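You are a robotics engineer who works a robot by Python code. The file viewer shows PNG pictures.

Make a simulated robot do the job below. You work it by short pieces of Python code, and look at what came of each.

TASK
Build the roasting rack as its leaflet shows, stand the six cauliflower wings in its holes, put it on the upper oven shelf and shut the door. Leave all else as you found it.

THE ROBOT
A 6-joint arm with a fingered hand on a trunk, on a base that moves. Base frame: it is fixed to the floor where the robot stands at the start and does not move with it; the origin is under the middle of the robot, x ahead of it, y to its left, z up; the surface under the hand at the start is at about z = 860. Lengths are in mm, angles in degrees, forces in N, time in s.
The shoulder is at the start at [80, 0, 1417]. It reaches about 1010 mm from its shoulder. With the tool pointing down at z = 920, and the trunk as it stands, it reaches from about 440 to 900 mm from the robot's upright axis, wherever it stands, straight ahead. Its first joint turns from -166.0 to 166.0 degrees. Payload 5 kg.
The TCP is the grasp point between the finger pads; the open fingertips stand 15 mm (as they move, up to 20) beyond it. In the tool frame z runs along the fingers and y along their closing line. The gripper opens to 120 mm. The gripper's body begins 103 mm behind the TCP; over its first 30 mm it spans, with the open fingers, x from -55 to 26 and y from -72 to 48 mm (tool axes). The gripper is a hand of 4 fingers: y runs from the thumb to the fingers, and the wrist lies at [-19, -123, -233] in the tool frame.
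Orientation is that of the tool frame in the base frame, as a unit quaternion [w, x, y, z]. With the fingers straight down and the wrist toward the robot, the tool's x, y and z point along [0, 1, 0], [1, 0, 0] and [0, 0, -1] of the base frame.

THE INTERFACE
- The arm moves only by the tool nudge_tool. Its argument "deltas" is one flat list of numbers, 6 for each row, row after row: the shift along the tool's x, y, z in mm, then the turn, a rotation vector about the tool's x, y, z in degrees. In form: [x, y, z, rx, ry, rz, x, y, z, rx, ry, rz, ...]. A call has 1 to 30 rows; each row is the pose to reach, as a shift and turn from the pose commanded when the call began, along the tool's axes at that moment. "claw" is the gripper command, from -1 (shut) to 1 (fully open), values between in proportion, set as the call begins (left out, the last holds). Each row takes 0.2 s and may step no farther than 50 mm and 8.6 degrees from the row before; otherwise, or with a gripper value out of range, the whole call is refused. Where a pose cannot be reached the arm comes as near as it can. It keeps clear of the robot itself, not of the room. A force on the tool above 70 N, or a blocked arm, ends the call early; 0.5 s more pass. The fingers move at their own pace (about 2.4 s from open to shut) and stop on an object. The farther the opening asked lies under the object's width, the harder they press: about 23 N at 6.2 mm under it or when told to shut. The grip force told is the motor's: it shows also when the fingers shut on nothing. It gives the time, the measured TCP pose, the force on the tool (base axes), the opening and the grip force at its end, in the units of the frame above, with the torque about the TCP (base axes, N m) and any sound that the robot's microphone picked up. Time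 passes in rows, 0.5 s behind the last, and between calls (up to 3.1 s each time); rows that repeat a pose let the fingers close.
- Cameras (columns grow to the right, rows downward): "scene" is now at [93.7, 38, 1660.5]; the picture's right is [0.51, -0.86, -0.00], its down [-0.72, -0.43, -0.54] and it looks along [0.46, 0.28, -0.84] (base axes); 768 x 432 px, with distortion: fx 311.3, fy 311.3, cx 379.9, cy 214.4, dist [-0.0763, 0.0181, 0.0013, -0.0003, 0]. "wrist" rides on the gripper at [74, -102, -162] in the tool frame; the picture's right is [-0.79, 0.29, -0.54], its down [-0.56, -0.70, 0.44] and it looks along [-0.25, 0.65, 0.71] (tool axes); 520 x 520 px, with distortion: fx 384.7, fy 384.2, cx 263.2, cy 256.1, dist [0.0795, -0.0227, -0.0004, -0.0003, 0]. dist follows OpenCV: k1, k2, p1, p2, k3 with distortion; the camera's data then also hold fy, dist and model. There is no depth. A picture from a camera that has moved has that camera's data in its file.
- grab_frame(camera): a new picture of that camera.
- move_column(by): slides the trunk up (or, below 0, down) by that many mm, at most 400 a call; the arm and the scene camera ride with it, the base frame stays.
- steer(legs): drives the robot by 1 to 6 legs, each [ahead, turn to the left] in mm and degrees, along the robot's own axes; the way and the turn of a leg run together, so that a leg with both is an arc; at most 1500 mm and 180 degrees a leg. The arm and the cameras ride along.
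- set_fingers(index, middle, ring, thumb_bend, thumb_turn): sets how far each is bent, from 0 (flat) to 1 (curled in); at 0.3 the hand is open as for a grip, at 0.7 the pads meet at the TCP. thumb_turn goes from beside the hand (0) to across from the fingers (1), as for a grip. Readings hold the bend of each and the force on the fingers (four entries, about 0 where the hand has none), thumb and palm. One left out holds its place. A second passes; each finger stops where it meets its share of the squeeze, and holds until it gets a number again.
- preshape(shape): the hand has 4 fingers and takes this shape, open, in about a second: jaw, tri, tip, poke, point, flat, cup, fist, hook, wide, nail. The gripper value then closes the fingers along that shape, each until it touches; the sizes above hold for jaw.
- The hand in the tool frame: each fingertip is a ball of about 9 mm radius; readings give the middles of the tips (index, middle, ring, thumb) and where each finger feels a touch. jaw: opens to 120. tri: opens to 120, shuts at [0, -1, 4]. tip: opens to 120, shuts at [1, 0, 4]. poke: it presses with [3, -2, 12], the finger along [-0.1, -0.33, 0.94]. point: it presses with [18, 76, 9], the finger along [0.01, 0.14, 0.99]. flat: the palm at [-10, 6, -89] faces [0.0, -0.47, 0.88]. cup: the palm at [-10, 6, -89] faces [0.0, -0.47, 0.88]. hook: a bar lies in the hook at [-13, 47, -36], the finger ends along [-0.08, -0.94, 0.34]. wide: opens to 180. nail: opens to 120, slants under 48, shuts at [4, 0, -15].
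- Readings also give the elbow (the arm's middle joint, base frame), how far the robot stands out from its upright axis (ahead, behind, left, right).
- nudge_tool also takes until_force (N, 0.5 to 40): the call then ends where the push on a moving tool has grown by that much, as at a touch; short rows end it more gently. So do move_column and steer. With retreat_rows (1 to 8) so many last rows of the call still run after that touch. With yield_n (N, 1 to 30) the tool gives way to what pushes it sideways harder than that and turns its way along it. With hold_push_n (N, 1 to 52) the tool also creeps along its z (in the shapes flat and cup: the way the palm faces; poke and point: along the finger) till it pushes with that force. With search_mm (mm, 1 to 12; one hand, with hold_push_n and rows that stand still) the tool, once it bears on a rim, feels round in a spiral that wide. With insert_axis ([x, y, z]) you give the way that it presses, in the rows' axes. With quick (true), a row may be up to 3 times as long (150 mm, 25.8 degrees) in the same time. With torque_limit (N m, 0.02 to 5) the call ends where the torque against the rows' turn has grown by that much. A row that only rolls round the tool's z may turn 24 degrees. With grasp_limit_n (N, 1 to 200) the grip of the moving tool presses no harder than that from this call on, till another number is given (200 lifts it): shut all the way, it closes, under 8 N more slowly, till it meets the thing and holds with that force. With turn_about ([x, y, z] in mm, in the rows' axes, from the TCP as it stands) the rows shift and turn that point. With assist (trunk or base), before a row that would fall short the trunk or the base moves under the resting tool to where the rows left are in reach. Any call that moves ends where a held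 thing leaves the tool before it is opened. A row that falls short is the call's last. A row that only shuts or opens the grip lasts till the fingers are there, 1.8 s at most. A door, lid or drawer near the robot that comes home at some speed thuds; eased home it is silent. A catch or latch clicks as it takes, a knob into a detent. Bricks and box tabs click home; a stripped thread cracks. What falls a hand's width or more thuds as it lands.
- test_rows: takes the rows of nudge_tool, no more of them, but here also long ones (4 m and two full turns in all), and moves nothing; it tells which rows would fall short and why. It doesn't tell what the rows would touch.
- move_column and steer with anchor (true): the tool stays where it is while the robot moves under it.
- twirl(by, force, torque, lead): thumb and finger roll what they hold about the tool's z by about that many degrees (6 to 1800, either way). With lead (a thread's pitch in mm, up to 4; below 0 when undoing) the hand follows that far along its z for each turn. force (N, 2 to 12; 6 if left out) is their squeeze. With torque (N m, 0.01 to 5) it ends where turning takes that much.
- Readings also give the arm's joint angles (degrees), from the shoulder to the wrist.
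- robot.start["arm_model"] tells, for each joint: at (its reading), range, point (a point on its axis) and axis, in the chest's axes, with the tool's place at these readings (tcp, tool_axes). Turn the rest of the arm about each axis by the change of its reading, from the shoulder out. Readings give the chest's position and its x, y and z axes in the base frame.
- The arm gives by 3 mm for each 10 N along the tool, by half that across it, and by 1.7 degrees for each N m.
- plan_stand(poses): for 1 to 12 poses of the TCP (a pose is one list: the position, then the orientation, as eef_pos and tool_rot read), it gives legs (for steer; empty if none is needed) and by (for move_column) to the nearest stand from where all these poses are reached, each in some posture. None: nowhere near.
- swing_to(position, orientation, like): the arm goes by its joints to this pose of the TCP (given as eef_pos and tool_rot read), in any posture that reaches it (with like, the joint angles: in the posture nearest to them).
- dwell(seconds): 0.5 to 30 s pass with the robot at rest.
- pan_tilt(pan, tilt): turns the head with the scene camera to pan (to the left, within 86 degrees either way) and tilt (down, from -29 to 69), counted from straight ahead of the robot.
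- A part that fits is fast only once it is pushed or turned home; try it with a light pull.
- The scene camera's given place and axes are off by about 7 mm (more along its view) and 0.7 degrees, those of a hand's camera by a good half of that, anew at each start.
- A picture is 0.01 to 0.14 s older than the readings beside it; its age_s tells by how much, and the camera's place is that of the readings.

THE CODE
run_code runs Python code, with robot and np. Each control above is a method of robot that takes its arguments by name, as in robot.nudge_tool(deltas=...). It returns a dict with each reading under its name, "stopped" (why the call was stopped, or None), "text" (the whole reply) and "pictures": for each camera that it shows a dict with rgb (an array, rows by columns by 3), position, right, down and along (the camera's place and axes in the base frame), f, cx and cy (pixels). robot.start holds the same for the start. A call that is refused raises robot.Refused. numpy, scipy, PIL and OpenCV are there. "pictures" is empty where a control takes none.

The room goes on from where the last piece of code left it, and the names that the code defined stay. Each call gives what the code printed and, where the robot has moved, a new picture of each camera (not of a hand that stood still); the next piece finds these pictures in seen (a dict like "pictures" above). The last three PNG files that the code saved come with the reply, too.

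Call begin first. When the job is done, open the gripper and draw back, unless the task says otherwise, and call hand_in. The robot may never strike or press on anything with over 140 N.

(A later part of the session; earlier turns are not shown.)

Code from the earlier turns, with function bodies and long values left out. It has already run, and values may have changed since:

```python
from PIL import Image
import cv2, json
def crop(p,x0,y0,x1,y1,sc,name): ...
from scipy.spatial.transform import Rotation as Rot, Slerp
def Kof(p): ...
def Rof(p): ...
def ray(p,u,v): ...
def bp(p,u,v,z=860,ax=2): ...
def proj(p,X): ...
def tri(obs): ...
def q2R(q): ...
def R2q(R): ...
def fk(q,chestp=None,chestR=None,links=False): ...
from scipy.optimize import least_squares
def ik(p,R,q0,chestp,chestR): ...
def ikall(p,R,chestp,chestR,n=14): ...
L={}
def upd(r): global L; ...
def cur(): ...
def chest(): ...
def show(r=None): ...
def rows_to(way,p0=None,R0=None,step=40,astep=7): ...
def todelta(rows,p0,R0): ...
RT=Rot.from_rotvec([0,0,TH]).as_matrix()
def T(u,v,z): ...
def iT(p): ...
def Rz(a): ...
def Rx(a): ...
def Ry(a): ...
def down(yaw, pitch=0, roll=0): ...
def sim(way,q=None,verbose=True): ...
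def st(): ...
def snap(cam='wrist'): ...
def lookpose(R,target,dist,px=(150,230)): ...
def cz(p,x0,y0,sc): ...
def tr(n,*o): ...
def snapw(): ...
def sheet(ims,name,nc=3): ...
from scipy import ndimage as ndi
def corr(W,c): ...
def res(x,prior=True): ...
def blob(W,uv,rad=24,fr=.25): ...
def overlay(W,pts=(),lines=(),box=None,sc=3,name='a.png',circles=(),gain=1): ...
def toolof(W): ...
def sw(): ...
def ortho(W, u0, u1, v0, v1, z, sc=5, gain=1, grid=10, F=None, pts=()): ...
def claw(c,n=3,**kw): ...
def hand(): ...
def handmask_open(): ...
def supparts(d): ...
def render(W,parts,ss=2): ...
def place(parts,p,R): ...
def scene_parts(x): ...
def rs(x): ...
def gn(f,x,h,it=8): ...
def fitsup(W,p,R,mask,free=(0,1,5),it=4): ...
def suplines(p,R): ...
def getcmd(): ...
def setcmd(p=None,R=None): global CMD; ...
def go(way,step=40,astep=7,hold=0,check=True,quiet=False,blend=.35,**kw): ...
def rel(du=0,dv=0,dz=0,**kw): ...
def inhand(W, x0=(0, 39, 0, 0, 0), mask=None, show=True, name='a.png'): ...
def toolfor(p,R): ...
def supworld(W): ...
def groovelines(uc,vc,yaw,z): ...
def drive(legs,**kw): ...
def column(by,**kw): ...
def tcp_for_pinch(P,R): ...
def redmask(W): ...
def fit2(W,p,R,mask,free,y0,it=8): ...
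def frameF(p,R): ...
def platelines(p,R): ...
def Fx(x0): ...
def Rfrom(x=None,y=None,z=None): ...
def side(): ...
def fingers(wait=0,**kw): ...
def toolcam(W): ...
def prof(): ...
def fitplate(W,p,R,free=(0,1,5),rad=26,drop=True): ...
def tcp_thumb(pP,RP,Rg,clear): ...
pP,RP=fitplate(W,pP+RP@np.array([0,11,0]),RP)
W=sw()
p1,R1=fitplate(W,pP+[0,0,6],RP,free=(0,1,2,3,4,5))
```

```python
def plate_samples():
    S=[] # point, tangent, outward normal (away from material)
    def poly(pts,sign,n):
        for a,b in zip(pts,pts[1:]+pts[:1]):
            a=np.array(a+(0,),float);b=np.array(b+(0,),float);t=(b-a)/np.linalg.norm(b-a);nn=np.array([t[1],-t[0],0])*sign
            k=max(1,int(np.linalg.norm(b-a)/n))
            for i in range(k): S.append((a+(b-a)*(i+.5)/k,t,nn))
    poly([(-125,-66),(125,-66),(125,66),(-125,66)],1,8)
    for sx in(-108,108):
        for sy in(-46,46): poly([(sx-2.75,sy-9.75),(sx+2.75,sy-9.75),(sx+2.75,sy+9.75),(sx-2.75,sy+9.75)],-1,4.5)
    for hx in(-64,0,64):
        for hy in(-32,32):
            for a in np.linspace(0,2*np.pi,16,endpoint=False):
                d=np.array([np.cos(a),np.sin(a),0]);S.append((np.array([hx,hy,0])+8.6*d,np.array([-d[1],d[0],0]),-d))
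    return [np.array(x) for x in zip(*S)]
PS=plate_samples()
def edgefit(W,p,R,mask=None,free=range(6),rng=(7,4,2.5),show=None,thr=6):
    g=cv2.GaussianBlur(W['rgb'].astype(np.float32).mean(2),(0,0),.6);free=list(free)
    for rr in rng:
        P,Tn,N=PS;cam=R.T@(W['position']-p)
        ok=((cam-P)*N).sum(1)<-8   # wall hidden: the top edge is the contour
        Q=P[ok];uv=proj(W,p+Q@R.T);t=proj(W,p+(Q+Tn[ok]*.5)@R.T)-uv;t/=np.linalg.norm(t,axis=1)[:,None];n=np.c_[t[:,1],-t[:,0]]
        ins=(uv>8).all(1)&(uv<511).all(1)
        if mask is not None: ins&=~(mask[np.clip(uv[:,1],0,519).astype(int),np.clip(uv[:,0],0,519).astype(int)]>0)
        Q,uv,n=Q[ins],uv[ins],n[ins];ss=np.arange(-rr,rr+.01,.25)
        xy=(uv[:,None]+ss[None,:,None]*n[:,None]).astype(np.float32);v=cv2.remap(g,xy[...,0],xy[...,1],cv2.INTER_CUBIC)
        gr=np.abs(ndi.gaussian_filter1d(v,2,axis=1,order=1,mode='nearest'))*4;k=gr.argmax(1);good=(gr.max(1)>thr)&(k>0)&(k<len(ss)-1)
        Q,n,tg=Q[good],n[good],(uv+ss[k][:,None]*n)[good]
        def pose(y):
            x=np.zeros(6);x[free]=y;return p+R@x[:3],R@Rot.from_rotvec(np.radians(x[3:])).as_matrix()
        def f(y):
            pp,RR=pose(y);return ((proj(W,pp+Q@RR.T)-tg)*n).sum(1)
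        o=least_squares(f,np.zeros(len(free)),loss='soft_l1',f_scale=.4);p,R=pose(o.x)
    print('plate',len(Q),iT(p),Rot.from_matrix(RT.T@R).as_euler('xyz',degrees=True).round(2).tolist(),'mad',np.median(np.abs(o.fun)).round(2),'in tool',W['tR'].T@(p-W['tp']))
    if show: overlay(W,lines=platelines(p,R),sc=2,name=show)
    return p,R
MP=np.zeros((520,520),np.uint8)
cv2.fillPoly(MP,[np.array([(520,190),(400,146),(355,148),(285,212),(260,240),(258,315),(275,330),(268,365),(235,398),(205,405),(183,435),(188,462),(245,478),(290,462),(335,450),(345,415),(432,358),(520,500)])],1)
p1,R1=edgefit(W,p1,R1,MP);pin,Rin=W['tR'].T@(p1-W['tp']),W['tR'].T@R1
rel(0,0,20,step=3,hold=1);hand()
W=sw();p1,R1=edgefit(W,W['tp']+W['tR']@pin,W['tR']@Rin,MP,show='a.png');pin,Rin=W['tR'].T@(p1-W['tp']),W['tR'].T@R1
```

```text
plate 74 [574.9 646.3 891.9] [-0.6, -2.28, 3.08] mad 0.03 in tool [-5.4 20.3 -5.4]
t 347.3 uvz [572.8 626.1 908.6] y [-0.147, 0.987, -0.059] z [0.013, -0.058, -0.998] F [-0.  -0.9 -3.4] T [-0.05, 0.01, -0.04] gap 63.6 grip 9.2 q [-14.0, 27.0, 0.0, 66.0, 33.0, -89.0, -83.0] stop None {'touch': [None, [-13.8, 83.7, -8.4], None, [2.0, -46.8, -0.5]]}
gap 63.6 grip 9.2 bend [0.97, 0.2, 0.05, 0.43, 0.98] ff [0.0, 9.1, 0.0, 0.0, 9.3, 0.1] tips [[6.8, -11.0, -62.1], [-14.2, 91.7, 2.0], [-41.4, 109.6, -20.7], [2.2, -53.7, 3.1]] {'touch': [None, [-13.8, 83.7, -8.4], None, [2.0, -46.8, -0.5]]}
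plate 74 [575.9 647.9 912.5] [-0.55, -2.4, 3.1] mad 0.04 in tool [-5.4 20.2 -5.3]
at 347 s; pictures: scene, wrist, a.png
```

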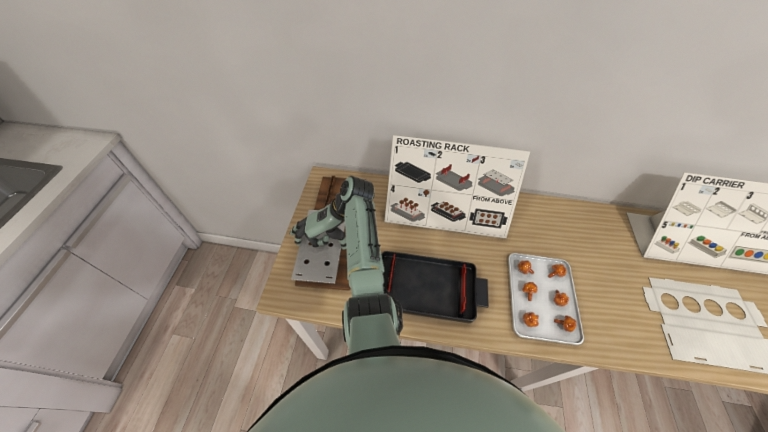

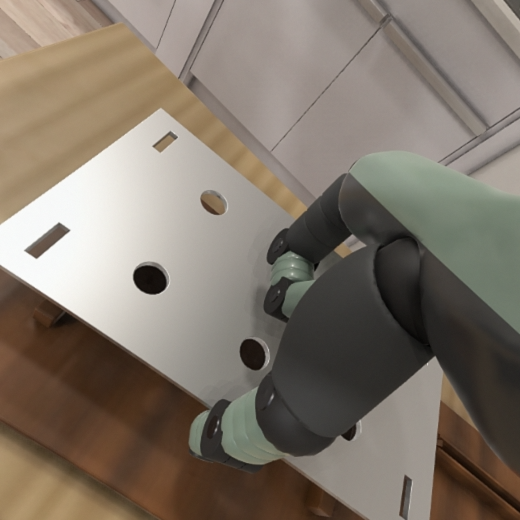

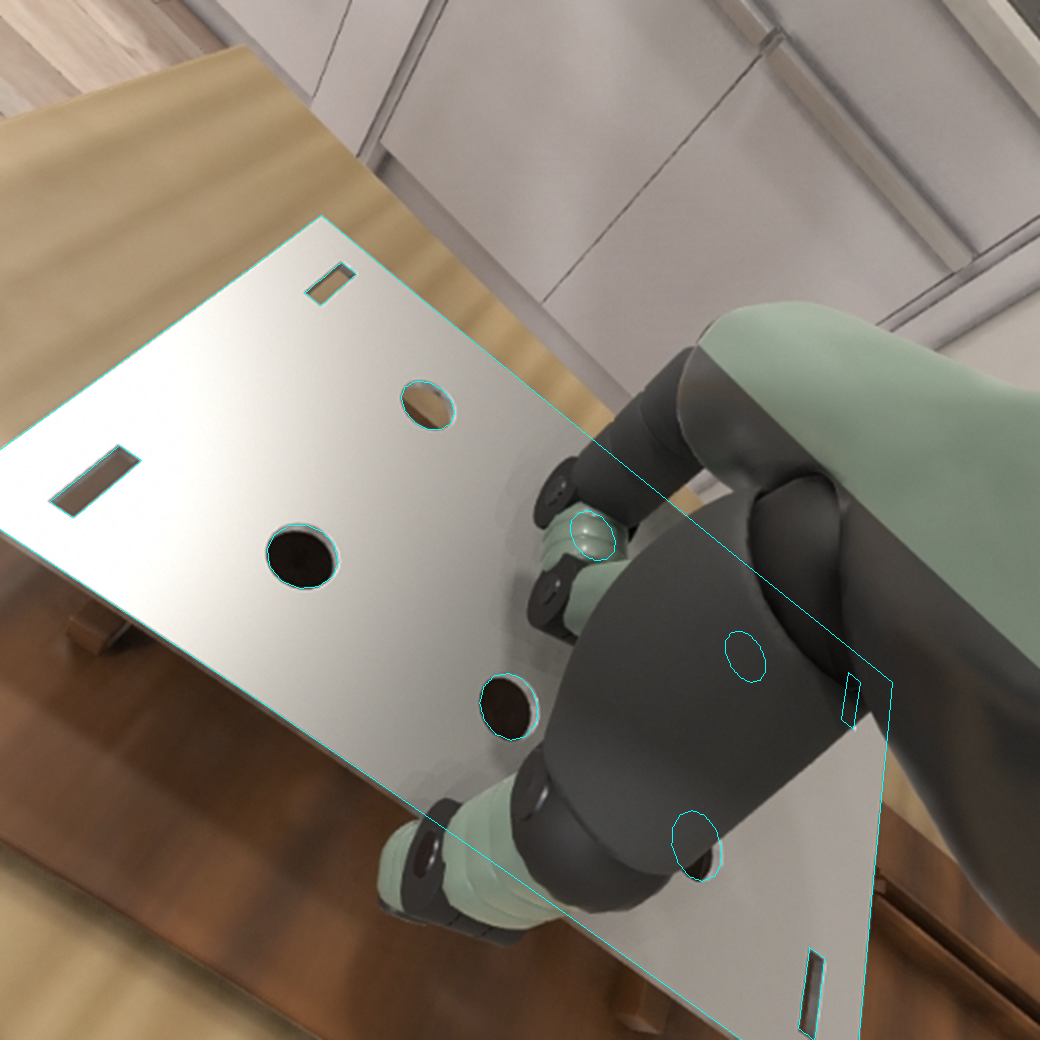

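```python
def tool4plate(u,v,z,yaw,tilt=0,roll=0):
    R=RT@Rz(yaw)@Ry(tilt)@Rx(roll);Rt=R@Rin.T;return T(u,v,z)-Rt@pin,Rt
def platenow(show=None,**k):
    global pin,Rin
    W=sw();p1,R1=edgefit(W,W['tp']+W['tR']@pin,W['tR']@Rin,MP,show=show,**k);pin,Rin=W['tR'].T@(p1-W['tp']),W['tR'].T@R1;return W,p1,R1
go([tool4plate(570,640,962,3)],step=8,astep=2,quiet=True)
go([tool4plate(530,500,962,-40),tool4plate(496.3,305.8,962,-91.65)],step=14,astep=3.3);hand()
go([tool4plate(496.3,305.8,940,-91.65)],step=5,hold=1);hand()
W,p1,R1=platenow('a.png')
```

```text
t 355.5 uvz [476.3 310.4 957.3] y [0.997, 0.071, -0.042] z [-0.045, 0.042, -0.998] F [ 0.5 -0.3 -3.1] T [-0.01, 0.08, -0.01] gap 63.6 grip 9.1 q [20.0, -7.0, 0.0, 118.0, 16.0, -80.0, -22.0] stop None {'touch': [None, [-13.9, 83.7, -8.1], None, [1.8, -47.5, 1.0]]}
gap 63.6 grip 9.1 bend [0.97, 0.2, 0.05, 0.43, 0.98] ff [0.0, 9.3, 0.0, 0.0, 9.4, 0.0] tips [[6.8, -11.0, -62.1], [-14.2, 91.7, 2.0], [-41.4, 109.6, -20.7], [2.2, -53.7, 3.1]] {'touch': [None, [-13.9, 83.7, -8.1], None, [1.8, -47.5, 1.0]]}
t 357.1 uvz [475.3 309.4 935.1] y [0.997, 0.065, -0.044] z [-0.047, 0.041, -0.998] F [ 0.1  0.8 -3.3] T [-0.0, 0.04, -0.01] gap 63.6 grip 9.2 q [20.0, -8.0, 0.0, 115.0, 15.0, -76.0, -22.0] stop None {'touch': [None, [-14.5, 83.8, -8.5], None, [2.0, -46.4, 1.1]]}
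gap 63.6 grip 9.2 bend [0.97, 0.2, 0.05, 0.43, 0.98] ff [0.0, 9.4, 0.1, 0.0, 9.4, 0.0] tips [[6.8, -11.0, -62.1], [-14.2, 91.7, 2.0], [-41.4, 109.6, -20.7], [2.2, -53.7, 3.1]] {'touch': [None, [-14.5, 83.8, -8.5], None, [2.0, -46.4, 1.1]]}
plate 71 [496.8 305.5 938.6] [-0.24, -2.35, -92.01] mad 0.04 in tool [-5.4 20.2 -5.1]
at 357 s; pictures: scene, wrist, a.png
```

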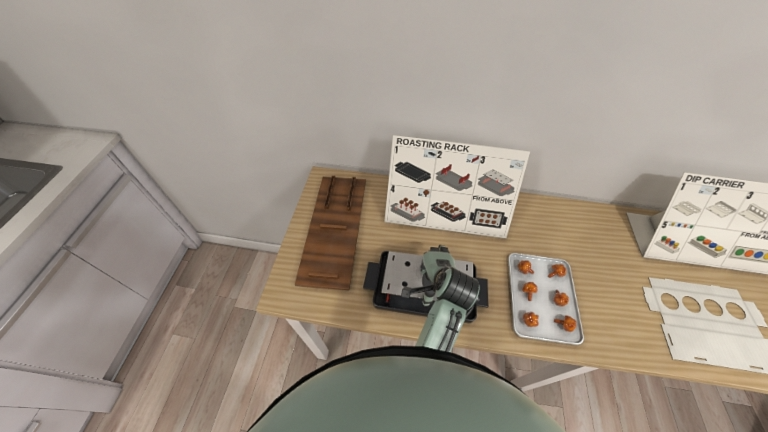

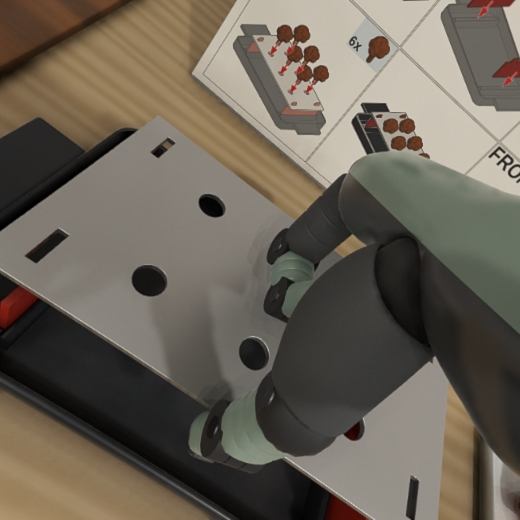

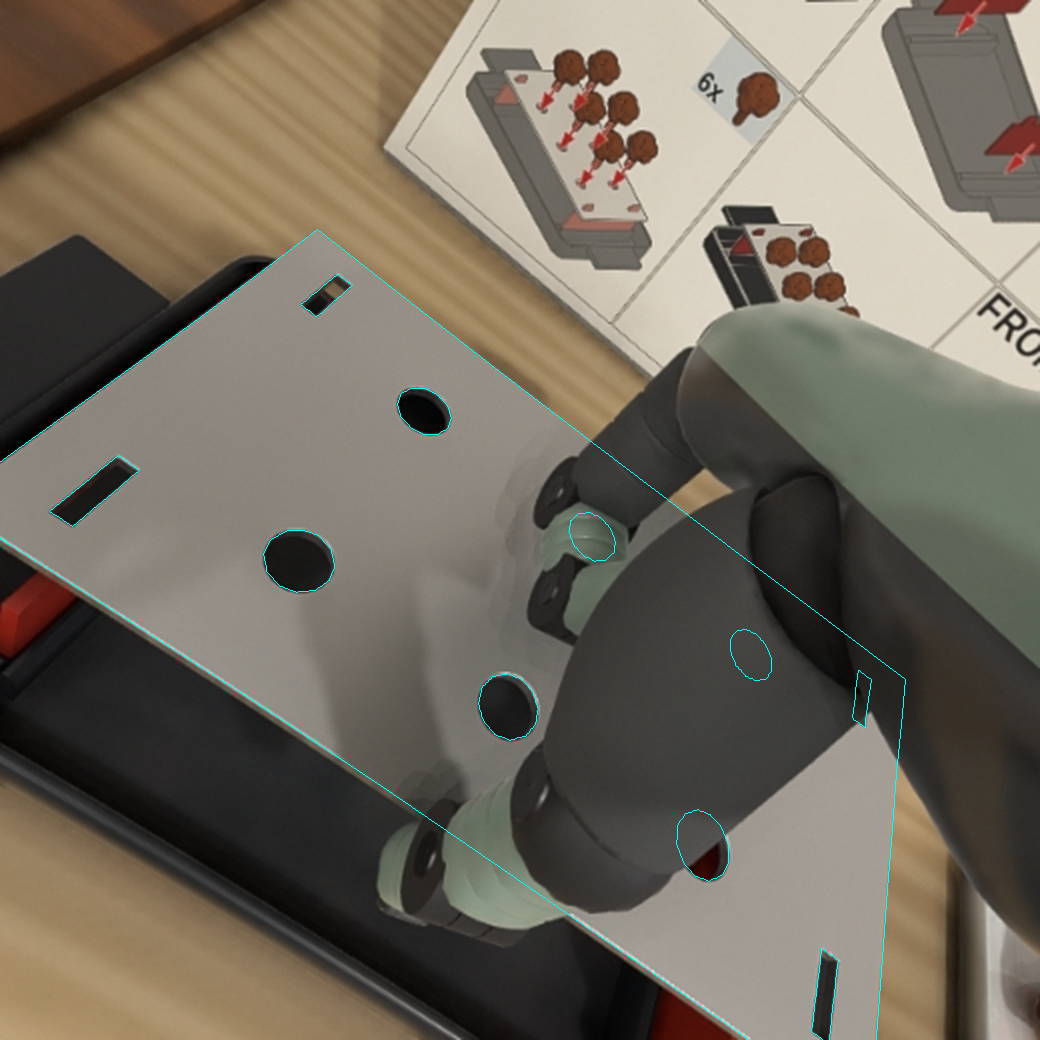

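```python
supL=(T(499.5,413.0,865.3),RT@Rz(-1.35));supR=(T(492.9,198.4,865.3),RT@Rz(-1.35))
p,R=getcmd();dR=Rz(.35)
def moveplate(du,dv,dz,dyaw=0,dtilt=0,**kw):
    p,R=getcmd();c=p+R@pin;Rp=R@Rin;D=Rz(dyaw)@Rp@Ry(dtilt)@Rp.T
    return go([(c+T(du,dv,dz)+D@(p-c),D@R)],**kw)
moveplate(-.3,0,-3.5,.3,0,step=2,hold=1)
W,p1,R1=platenow()
i1=overlay(W,lines=suplines(*supL)+suplines(*supR),box=(0,110,200,350),sc=4,name=None,gain=1.5)
i2=overlay(W,lines=suplines(*supL)+suplines(*supR),box=(280,280,480,520),sc=4,name=None,gain=1.5)
sheet([i1,i2],'a.png',2)
for sx in(-108,108): print([iT(p1+R1@np.array([sx,sy,-3])).round(1).tolist() for sy in(-46,46)])
for s_ in(supL,supR): print([iT(s_[0]+s_[1]@np.array([x,0,61])).round(1).tolist() for x in(-46,46)])
```

```text
t 357.9 uvz [474.9 309.9 931.5] y [0.996, 0.073, -0.048] z [-0.051, 0.04, -0.998] F [-0.8 -0.4 -3. ] T [-0.0, 0.07, 0.02] gap 63.6 grip 8.9 q [20.0, -8.0, 0.0, 115.0, 16.0, -76.0, -23.0] stop None {'touch': [None, [-14.2, 83.6, -7.5], None, [0.9, -47.4, 1.7]]}
plate 72 [496.2 306.6 936.2] [-0.45, -2.2, -91.35] mad 0.02 in tool [-5.4 20.2 -5. ]
[[452.7, 415.5, 929.4], [544.7, 413.3, 928.7]]
[[447.6, 199.7, 937.8], [539.6, 197.5, 937.0]]
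[[453.5, 414.1, 926.3], [545.5, 411.9, 926.3]]
[[446.9, 199.5, 926.3], [538.9, 197.3, 926.3]]
at 358 s; pictures: scene, wrist, a.png
```

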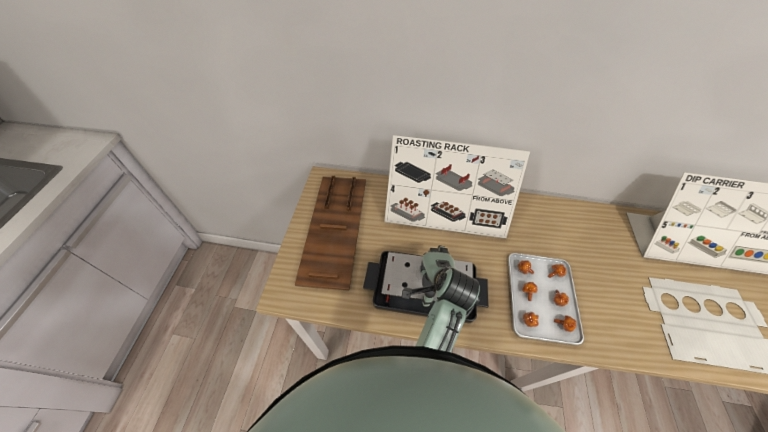

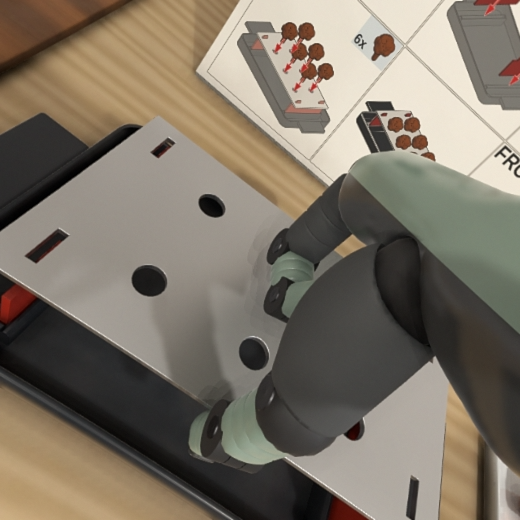

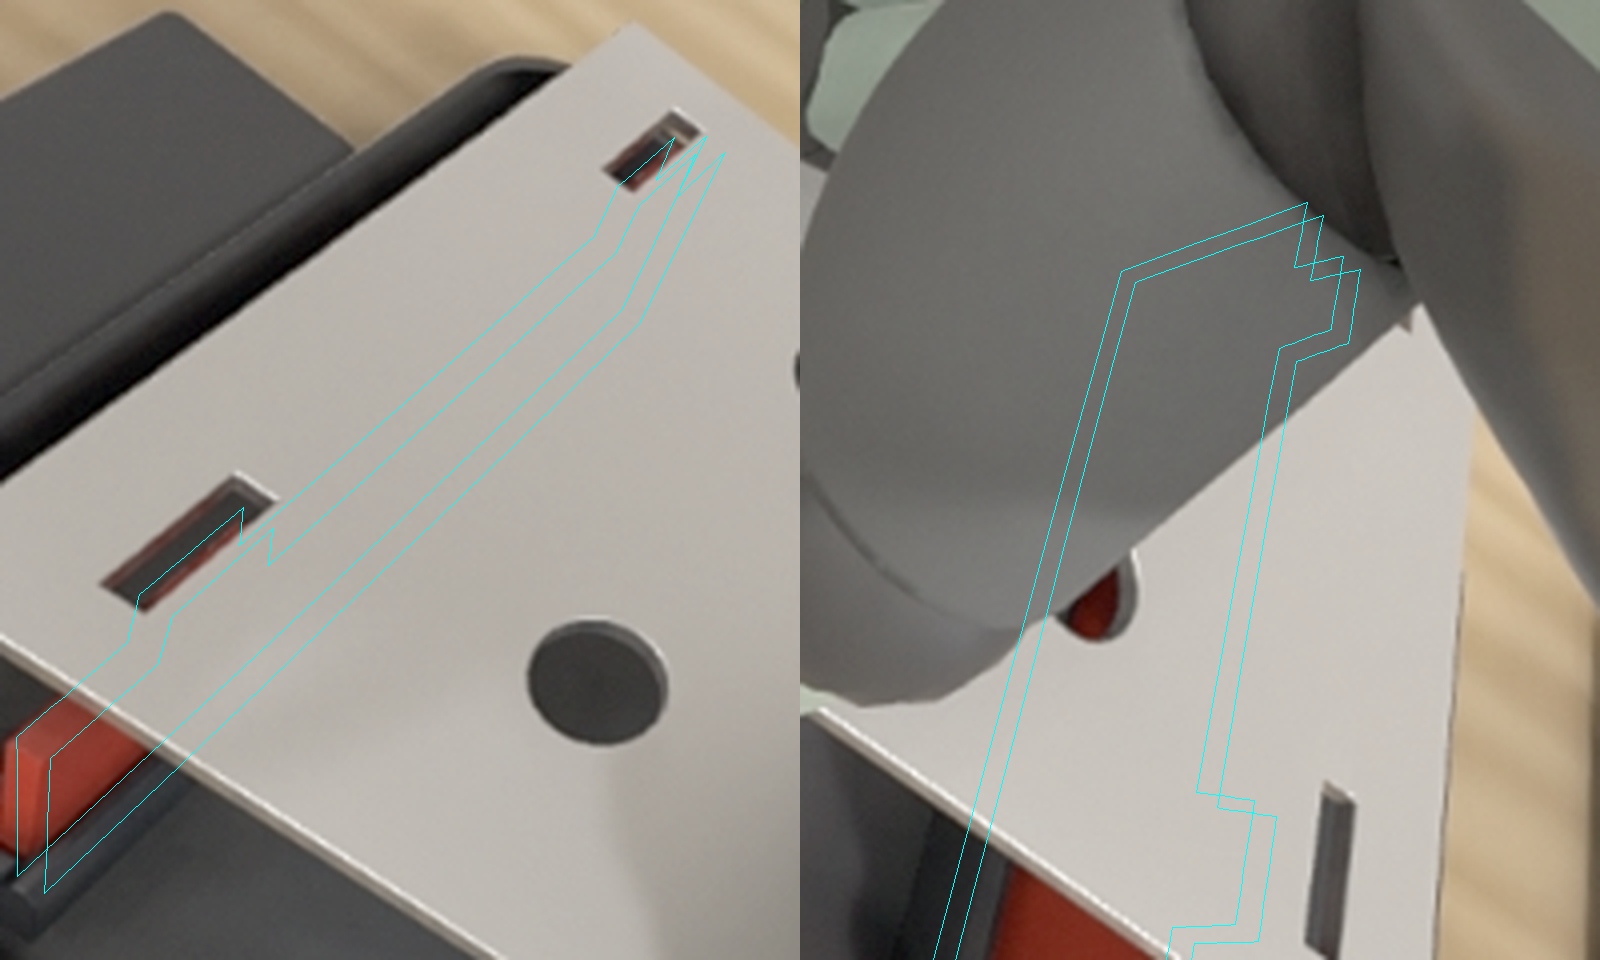

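```python
def lookplate():
    W,p1,R1=platenow()
    i1=overlay(W,box=(0,110,200,350),sc=4,name=None,gain=1.5)
    i2=overlay(W,lines=suplines(*supR),box=(280,280,480,520),sc=4,name=None,gain=1.5)
    sheet([i1,i2],'a.png',2)
    for sx in(-108,108): print([iT(p1+R1@np.array([sx,sy,-3])).round(1).tolist() for sy in(-46,46)])
    return W,p1,R1
moveplate(.3,-1,0,quiet=True)
moveplate(0,0,-8,step=1.5,until_force=2.5)
W,p1,R1=lookplate();hand()
```

```text
t 360.0 uvz [475.9 308.1 923. ] y [0.996, 0.073, -0.048] z [-0.051, 0.04, -0.998] F [-0.3 -0.7 -3.4] T [-0.03, 0.08, 0.0] gap 63.6 grip 8.9 q [20.0, -8.0, 0.0, 114.0, 16.0, -75.0, -24.0] stop None {'touch': [None, [-14.6, 83.6, -8.2], None, [2.0, -47.1, 1.1]]}
plate 68 [497.2 304.5 926.3] [-0.43, -2.38, -91.41] mad 0.13 in tool [-5.4 20.2 -5.1]
[[453.8, 413.4, 919.2], [545.8, 411.1, 918.5]]
[[448.5, 197.6, 928.2], [540.5, 195.3, 927.5]]
gap 63.6 grip 8.9 bend [0.97, 0.2, 0.05, 0.43, 0.98] ff [0.0, 9.3, 0.0, 0.0, 9.5, 0.0] tips [[6.8, -11.0, -62.1], [-14.2, 91.7, 2.0], [-41.4, 109.6, -20.7], [2.2, -53.7, 3.1]] {'touch': [None, [-14.6, 83.6, -8.2], None, [2.0, -47.1, 1.1]]}
at 360 s; pictures: scene, wrist, a.png
```

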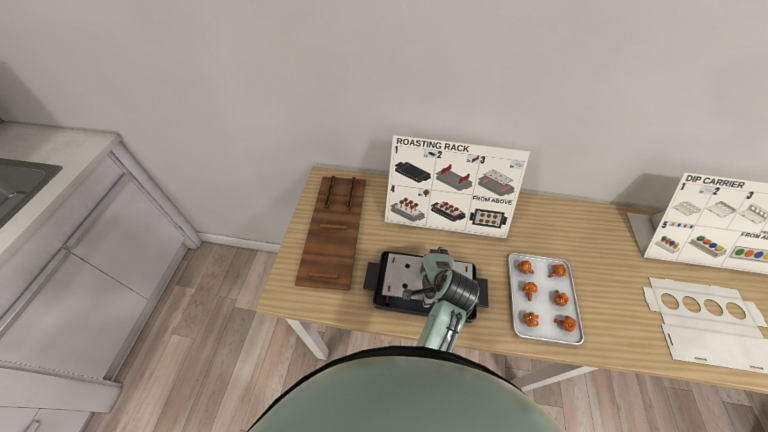

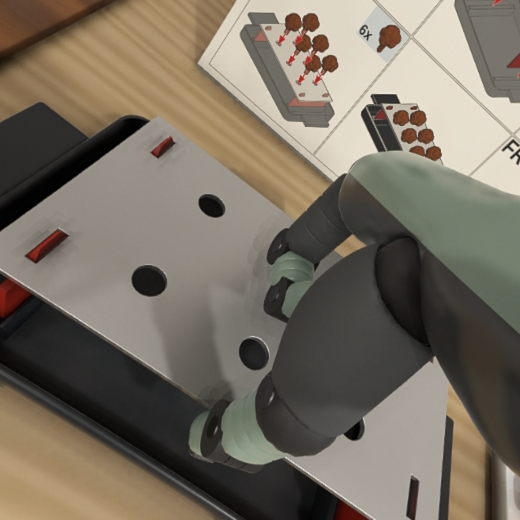

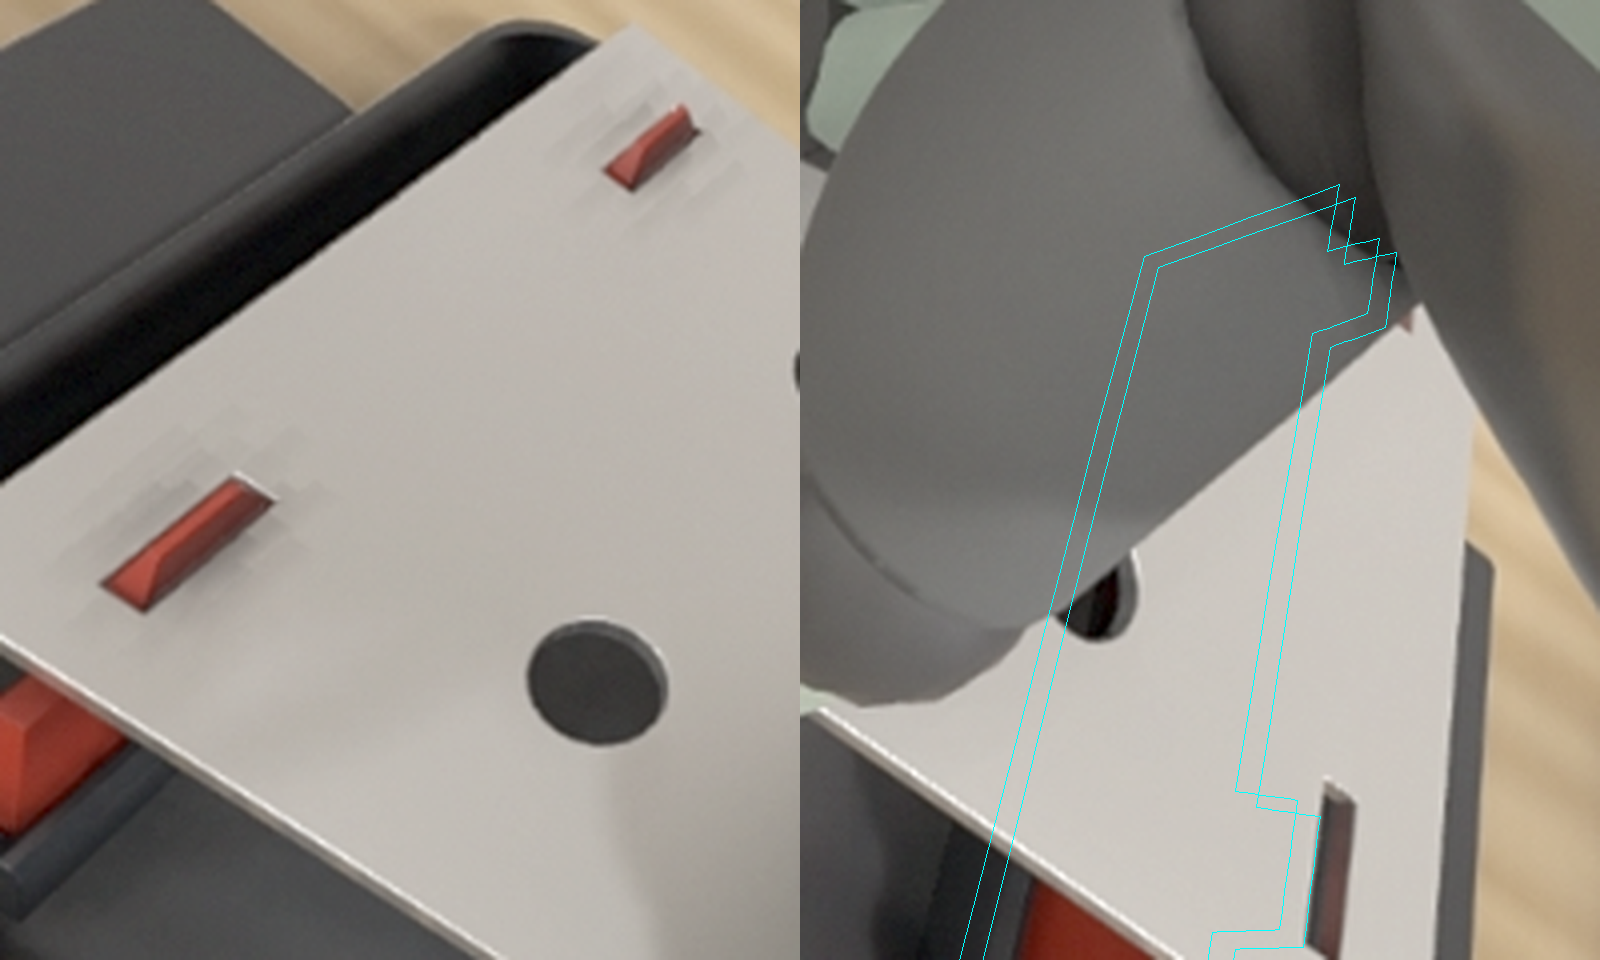

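```python
moveplate(-.5,1.0,-1,quiet=True)
moveplate(0,0,-7,step=1,until_force=3.5)
W,p1,R1=lookplate();hand()
```

```text
t 362.0 uvz [475.6 309.3 916. ] y [0.996, 0.074, -0.048] z [-0.051, 0.04, -0.998] F [ 2.6 -0.  -2.7] T [0.02, 0.09, 0.01] gap 63.6 grip 9.6 q [20.0, -8.0, 0.0, 113.0, 16.0, -74.0, -24.0] stop None {'touch': [None, [-13.9, 84.4, -8.1], None, [2.0, -46.4, 0.3]]}
plate 69 [495.5 305.7 920.7] [-0.29, -0.6, -91.25] mad 0.04 in tool [-5.5 20.4 -5.2]
[[451.9, 414.7, 916.8], [543.9, 412.6, 916.3]]
[[447.2, 198.7, 919.0], [539.2, 196.7, 918.6]]
gap 63.6 grip 9.6 bend [0.97, 0.19, 0.05, 0.43, 0.98] ff [0.1, 9.9, 0.0, 0.0, 8.8, 0.0] tips [[6.8, -11.0, -62.1], [-14.6, 91.4, 0.8], [-41.4, 109.6, -20.7], [2.2, -53.7, 3.1]] {'touch': [None, [-13.9, 84.4, -8.1], None, [2.0, -46.4, 0.3]]}
at 362 s; pictures: scene, wrist, a.png
```

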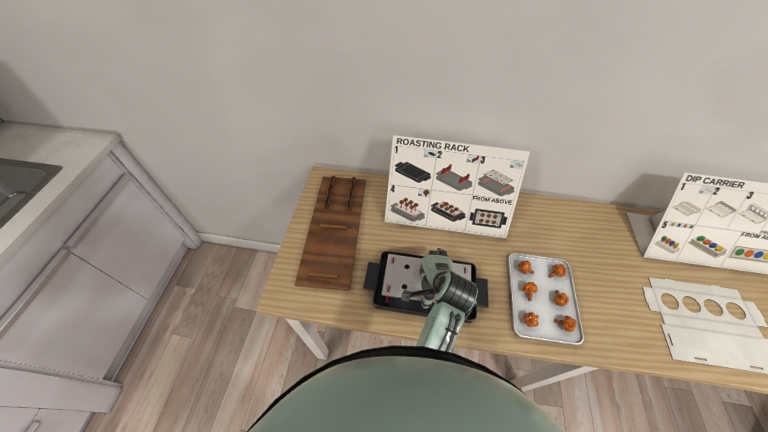

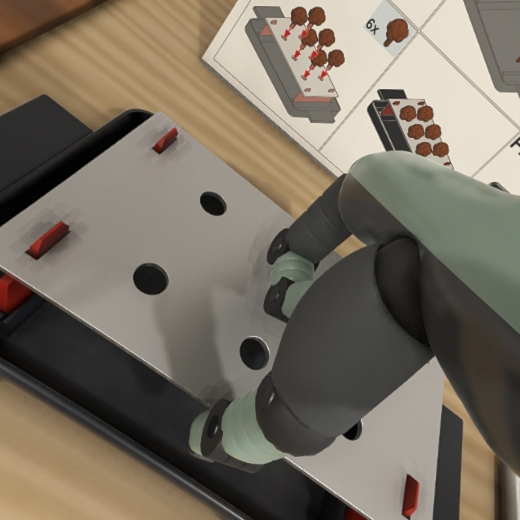

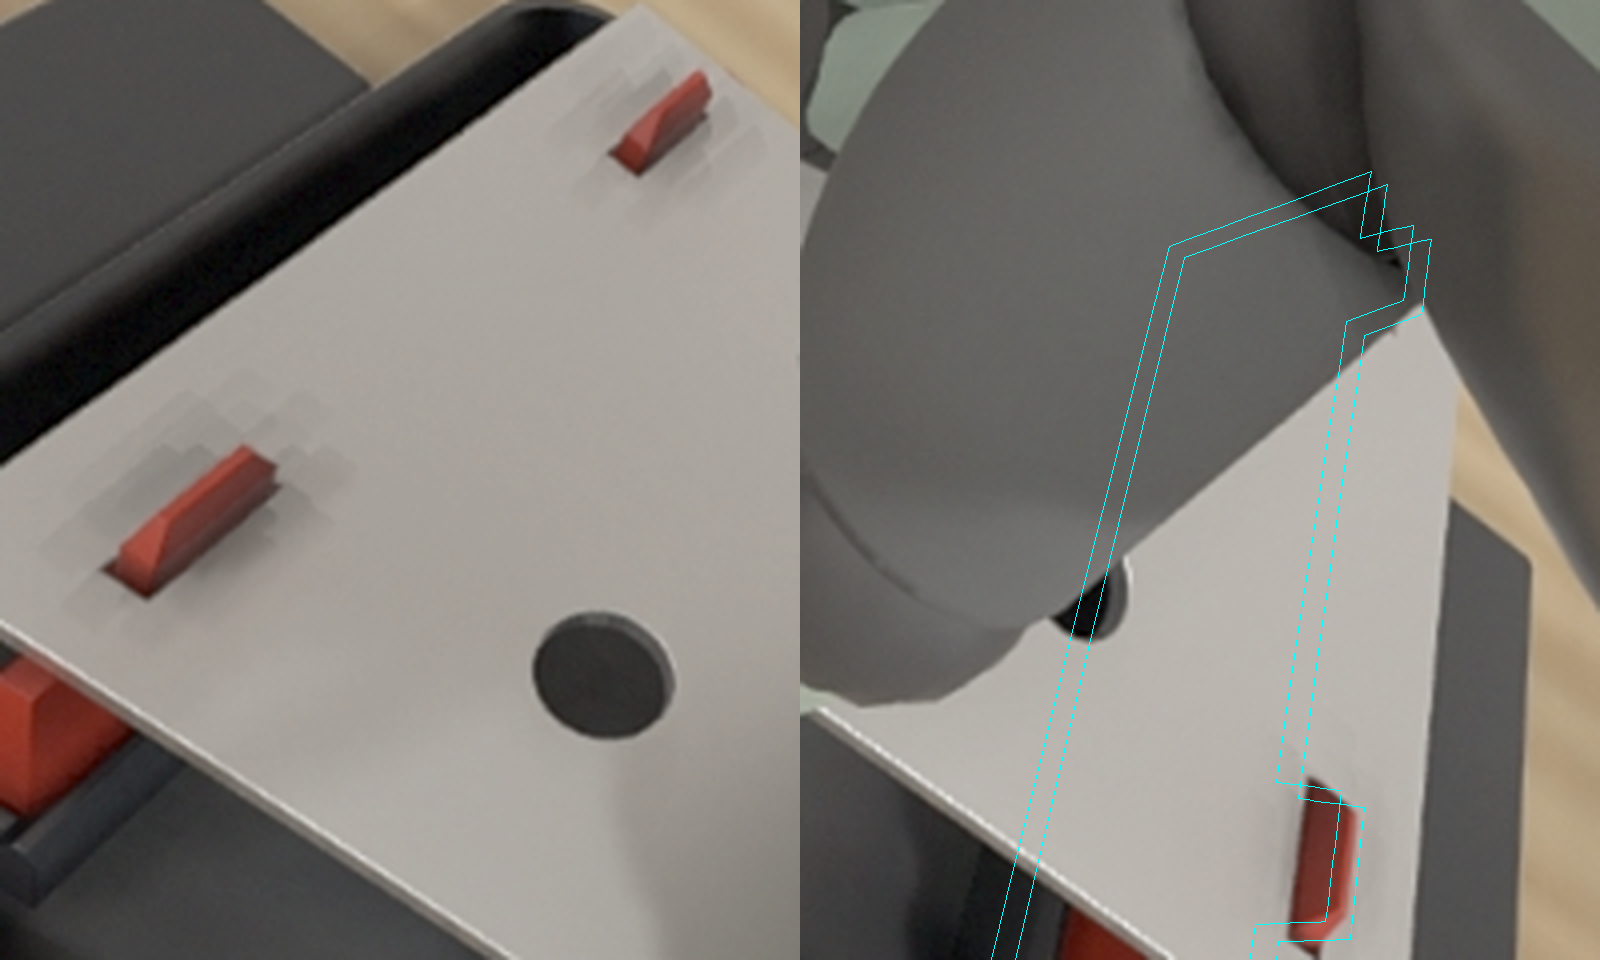

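```python
moveplate(.8,0,-4,step=.7,until_force=5)
W,p1,R1=platenow()
fingers(1,middle=.11);hand();st()
rel(-5,0,0,step=2);hand()
rel(0,0,70,step=10);hand()
W=sw();pR,RR_=edgefit(W,T(496.3,305.8,918.7),RT@Rz(-91.3),MP,show='a.png')
```

```text
t 363.4 uvz [475.7 308.4 912.8] y [0.996, 0.071, -0.045] z [-0.048, 0.04, -0.998] F [-0.1 -0.1  2.1] T [-0.01, 0.03, -0.01] gap 63.6 grip 8.4 q [20.0, -8.0, 0.0, 112.0, 16.0, -73.0, -24.0] stop None {'touch': [None, [-13.8, 84.0, -7.9], None, [1.6, -47.1, -0.2]]}
plate 67 [497.  306.1 918.5] [-0.18, 0.3, -91.31] mad 0.04 in tool [-5.5 20.2 -6. ]
gap 63.5 grip 0.7 bend [0.97, 0.11, 0.05, 0.33, 0.98] ff [0.0, 0.0, 0.0, 0.0, 0.7, 0.0] tips [[6.8, -11.0, -62.1], [-14.2, 106.8, -6.0], [-41.4, 109.6, -20.7], [2.2, -53.7, 3.1]] {'touch': [None, None, None, [1.7, -46.1, -2.4]]}
t 365.4 uvz [475.9 308.4 910.8] y [0.996, 0.071, -0.045] z [-0.048, 0.04, -0.998] F [-0.6 -0.1 -0.1] T [-0.01, 0.0, -0.01] gap 63.5 grip 0.7 q [20.0, -8.0, 0.0, 112.0, 16.0, -73.0, -24.0] stop None {'touch': [None, None, None, [1.7, -46.1, -2.4]]}
t 366.3 uvz [471.  309.2 910.8] y [0.996, 0.073, -0.044] z [-0.047, 0.041, -0.998] F [ 0.4 -0.2  0.4] T [0.01, 0.01, 0.0] gap 63.4 grip 0.1 q [20.0, -9.0, 0.0, 112.0, 16.0, -73.0, -24.0] stop None 
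gap 63.4 grip 0.1 bend [0.97, 0.11, 0.05, 0.32, 0.98] ff [0.0, 0.1, 0.0, 0.0, 0.1, 0.0] tips [[6.8, -11.0, -62.1], [-14.0, 107.2, -7.1], [-41.4, 109.6, -20.7], [1.9, -53.4, 3.1]] {}
t 368.2 uvz [470.4 309.9 982. ] y [0.996, 0.073, -0.045] z [-0.048, 0.04, -0.998] F [0.4 0.2 0.1] T [-0.02, 0.03, -0.02] gap 64.0 grip 0.0 q [20.0, -7.0, 0.0, 122.0, 16.0, -84.0, -21.0] stop None 
gap 64.0 grip 0.0 bend [0.97, 0.11, 0.05, 0.32, 0.99] ff [0.0, 0.1, 0.0, 0.0, 0.0, 0.0] tips [[6.8, -11.0, -62.1], [-14.0, 108.0, -6.7], [-41.4, 109.6, -20.7], [2.1, -53.5, 2.8]] {}
plate 83 [497.4 306.  918.2] [-0.58, 0.43, -91.07] mad 0.24 in tool [-8.8 29.4 62.5]
at 368 s; pictures: scene, wrist, a.png
```

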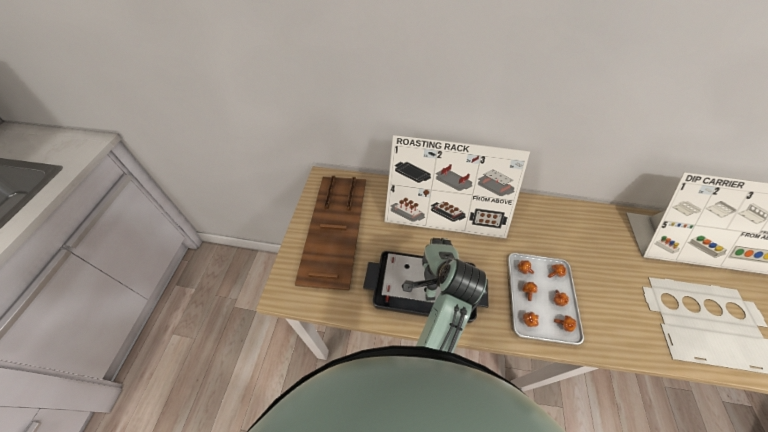

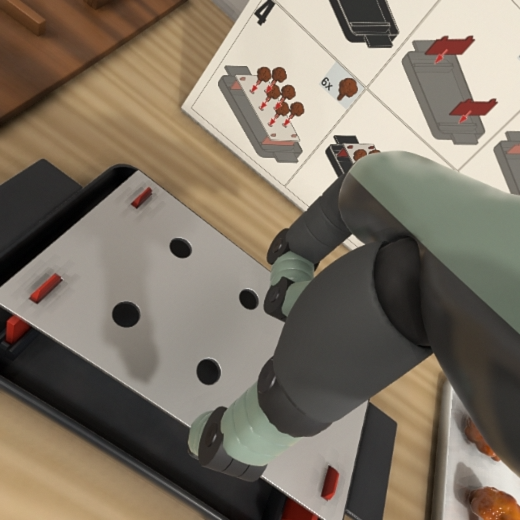

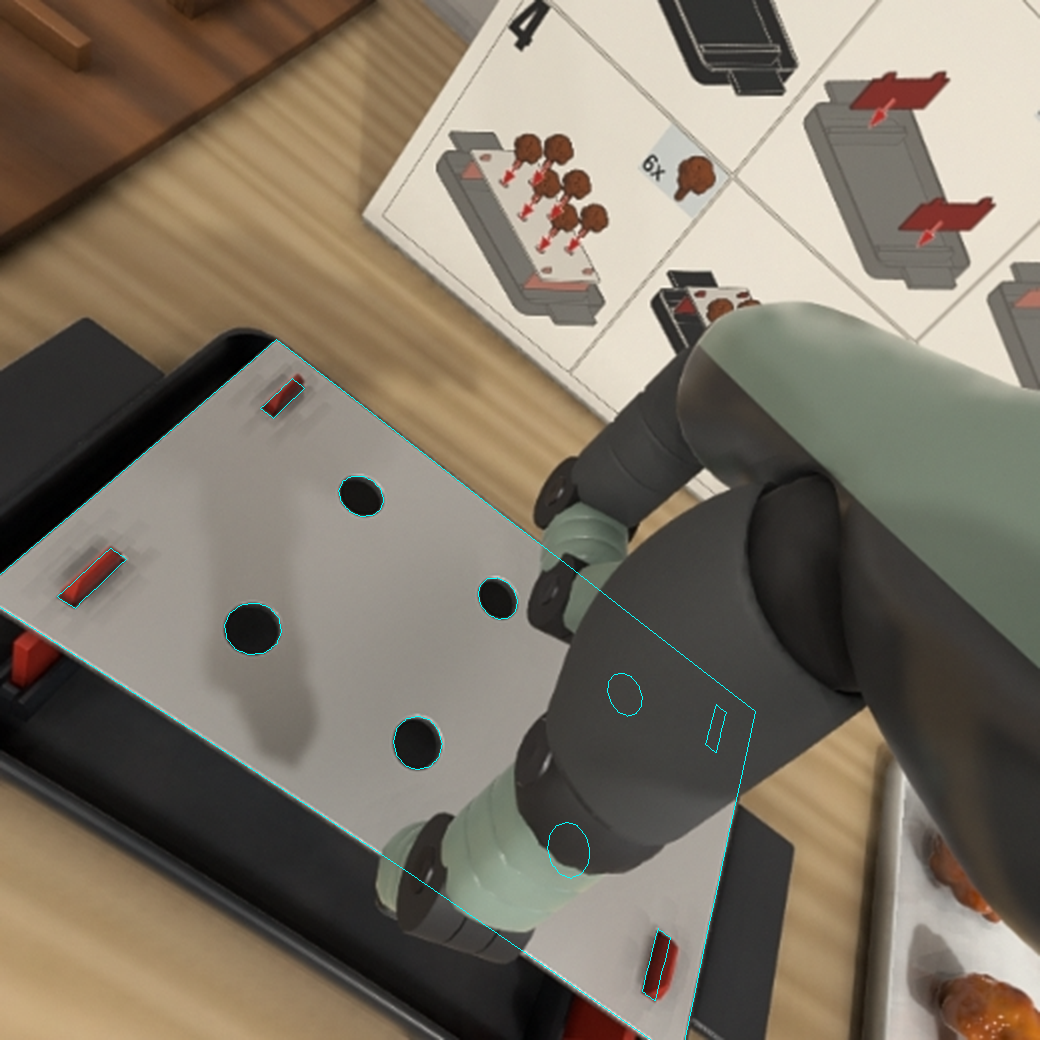

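```python
rel(0,0,50,quiet=True)
upd(robot.preshape(shape='tri'));claw(-.5,8,grasp_limit_n=15)
go([(T(450,300,1060),down(0))],quiet=True)
drive([[-130,0],[0,-90],[230,0],[0,90],[90,0]])
upd(robot.pan_tilt(pan=0,tilt=57))
WV=[]
for tgt,yaw,pit,dist,px in [((505,-45,880),0,-22,330,(170,230)),((505,-45,880),-50,-5,320,(170,200)),((505,-45,880),-85,5,320,(170,200)),((505,-45,880),40,0,330,(170,200))]:
    R=down(yaw,pit,0);p=lookpose(R,T(*tgt),dist,px);print(iT(p))
    try:
        go([(p,R)],hold=1,quiet=True);WV.append(sw());print(np.round(L['joint angles']))
    except Exception as e: print(e)
sheet([overlay(W,sc=1.5,name=None) for W in WV],'a.png',2)
```

```text
base uv [-49.9 149.7] head 1.3 None
[ 449.3 -111.1 1010. ]
[  37.   18.    0.  100.    9. -106.  -32.]
[378.1 -18.  968.4]
[ 23. -11.   0. 125. -15. -85.  26.]
[415.3  63.6 949.3]
[  -7.   -2.    0.  109.  -44. -105.   81.]
[ 467.5 -181.   966.7]
[ 51.  26.   0.  75.  38. -99. -83.]
at 399 s; pictures: scene, wrist, a.png
```

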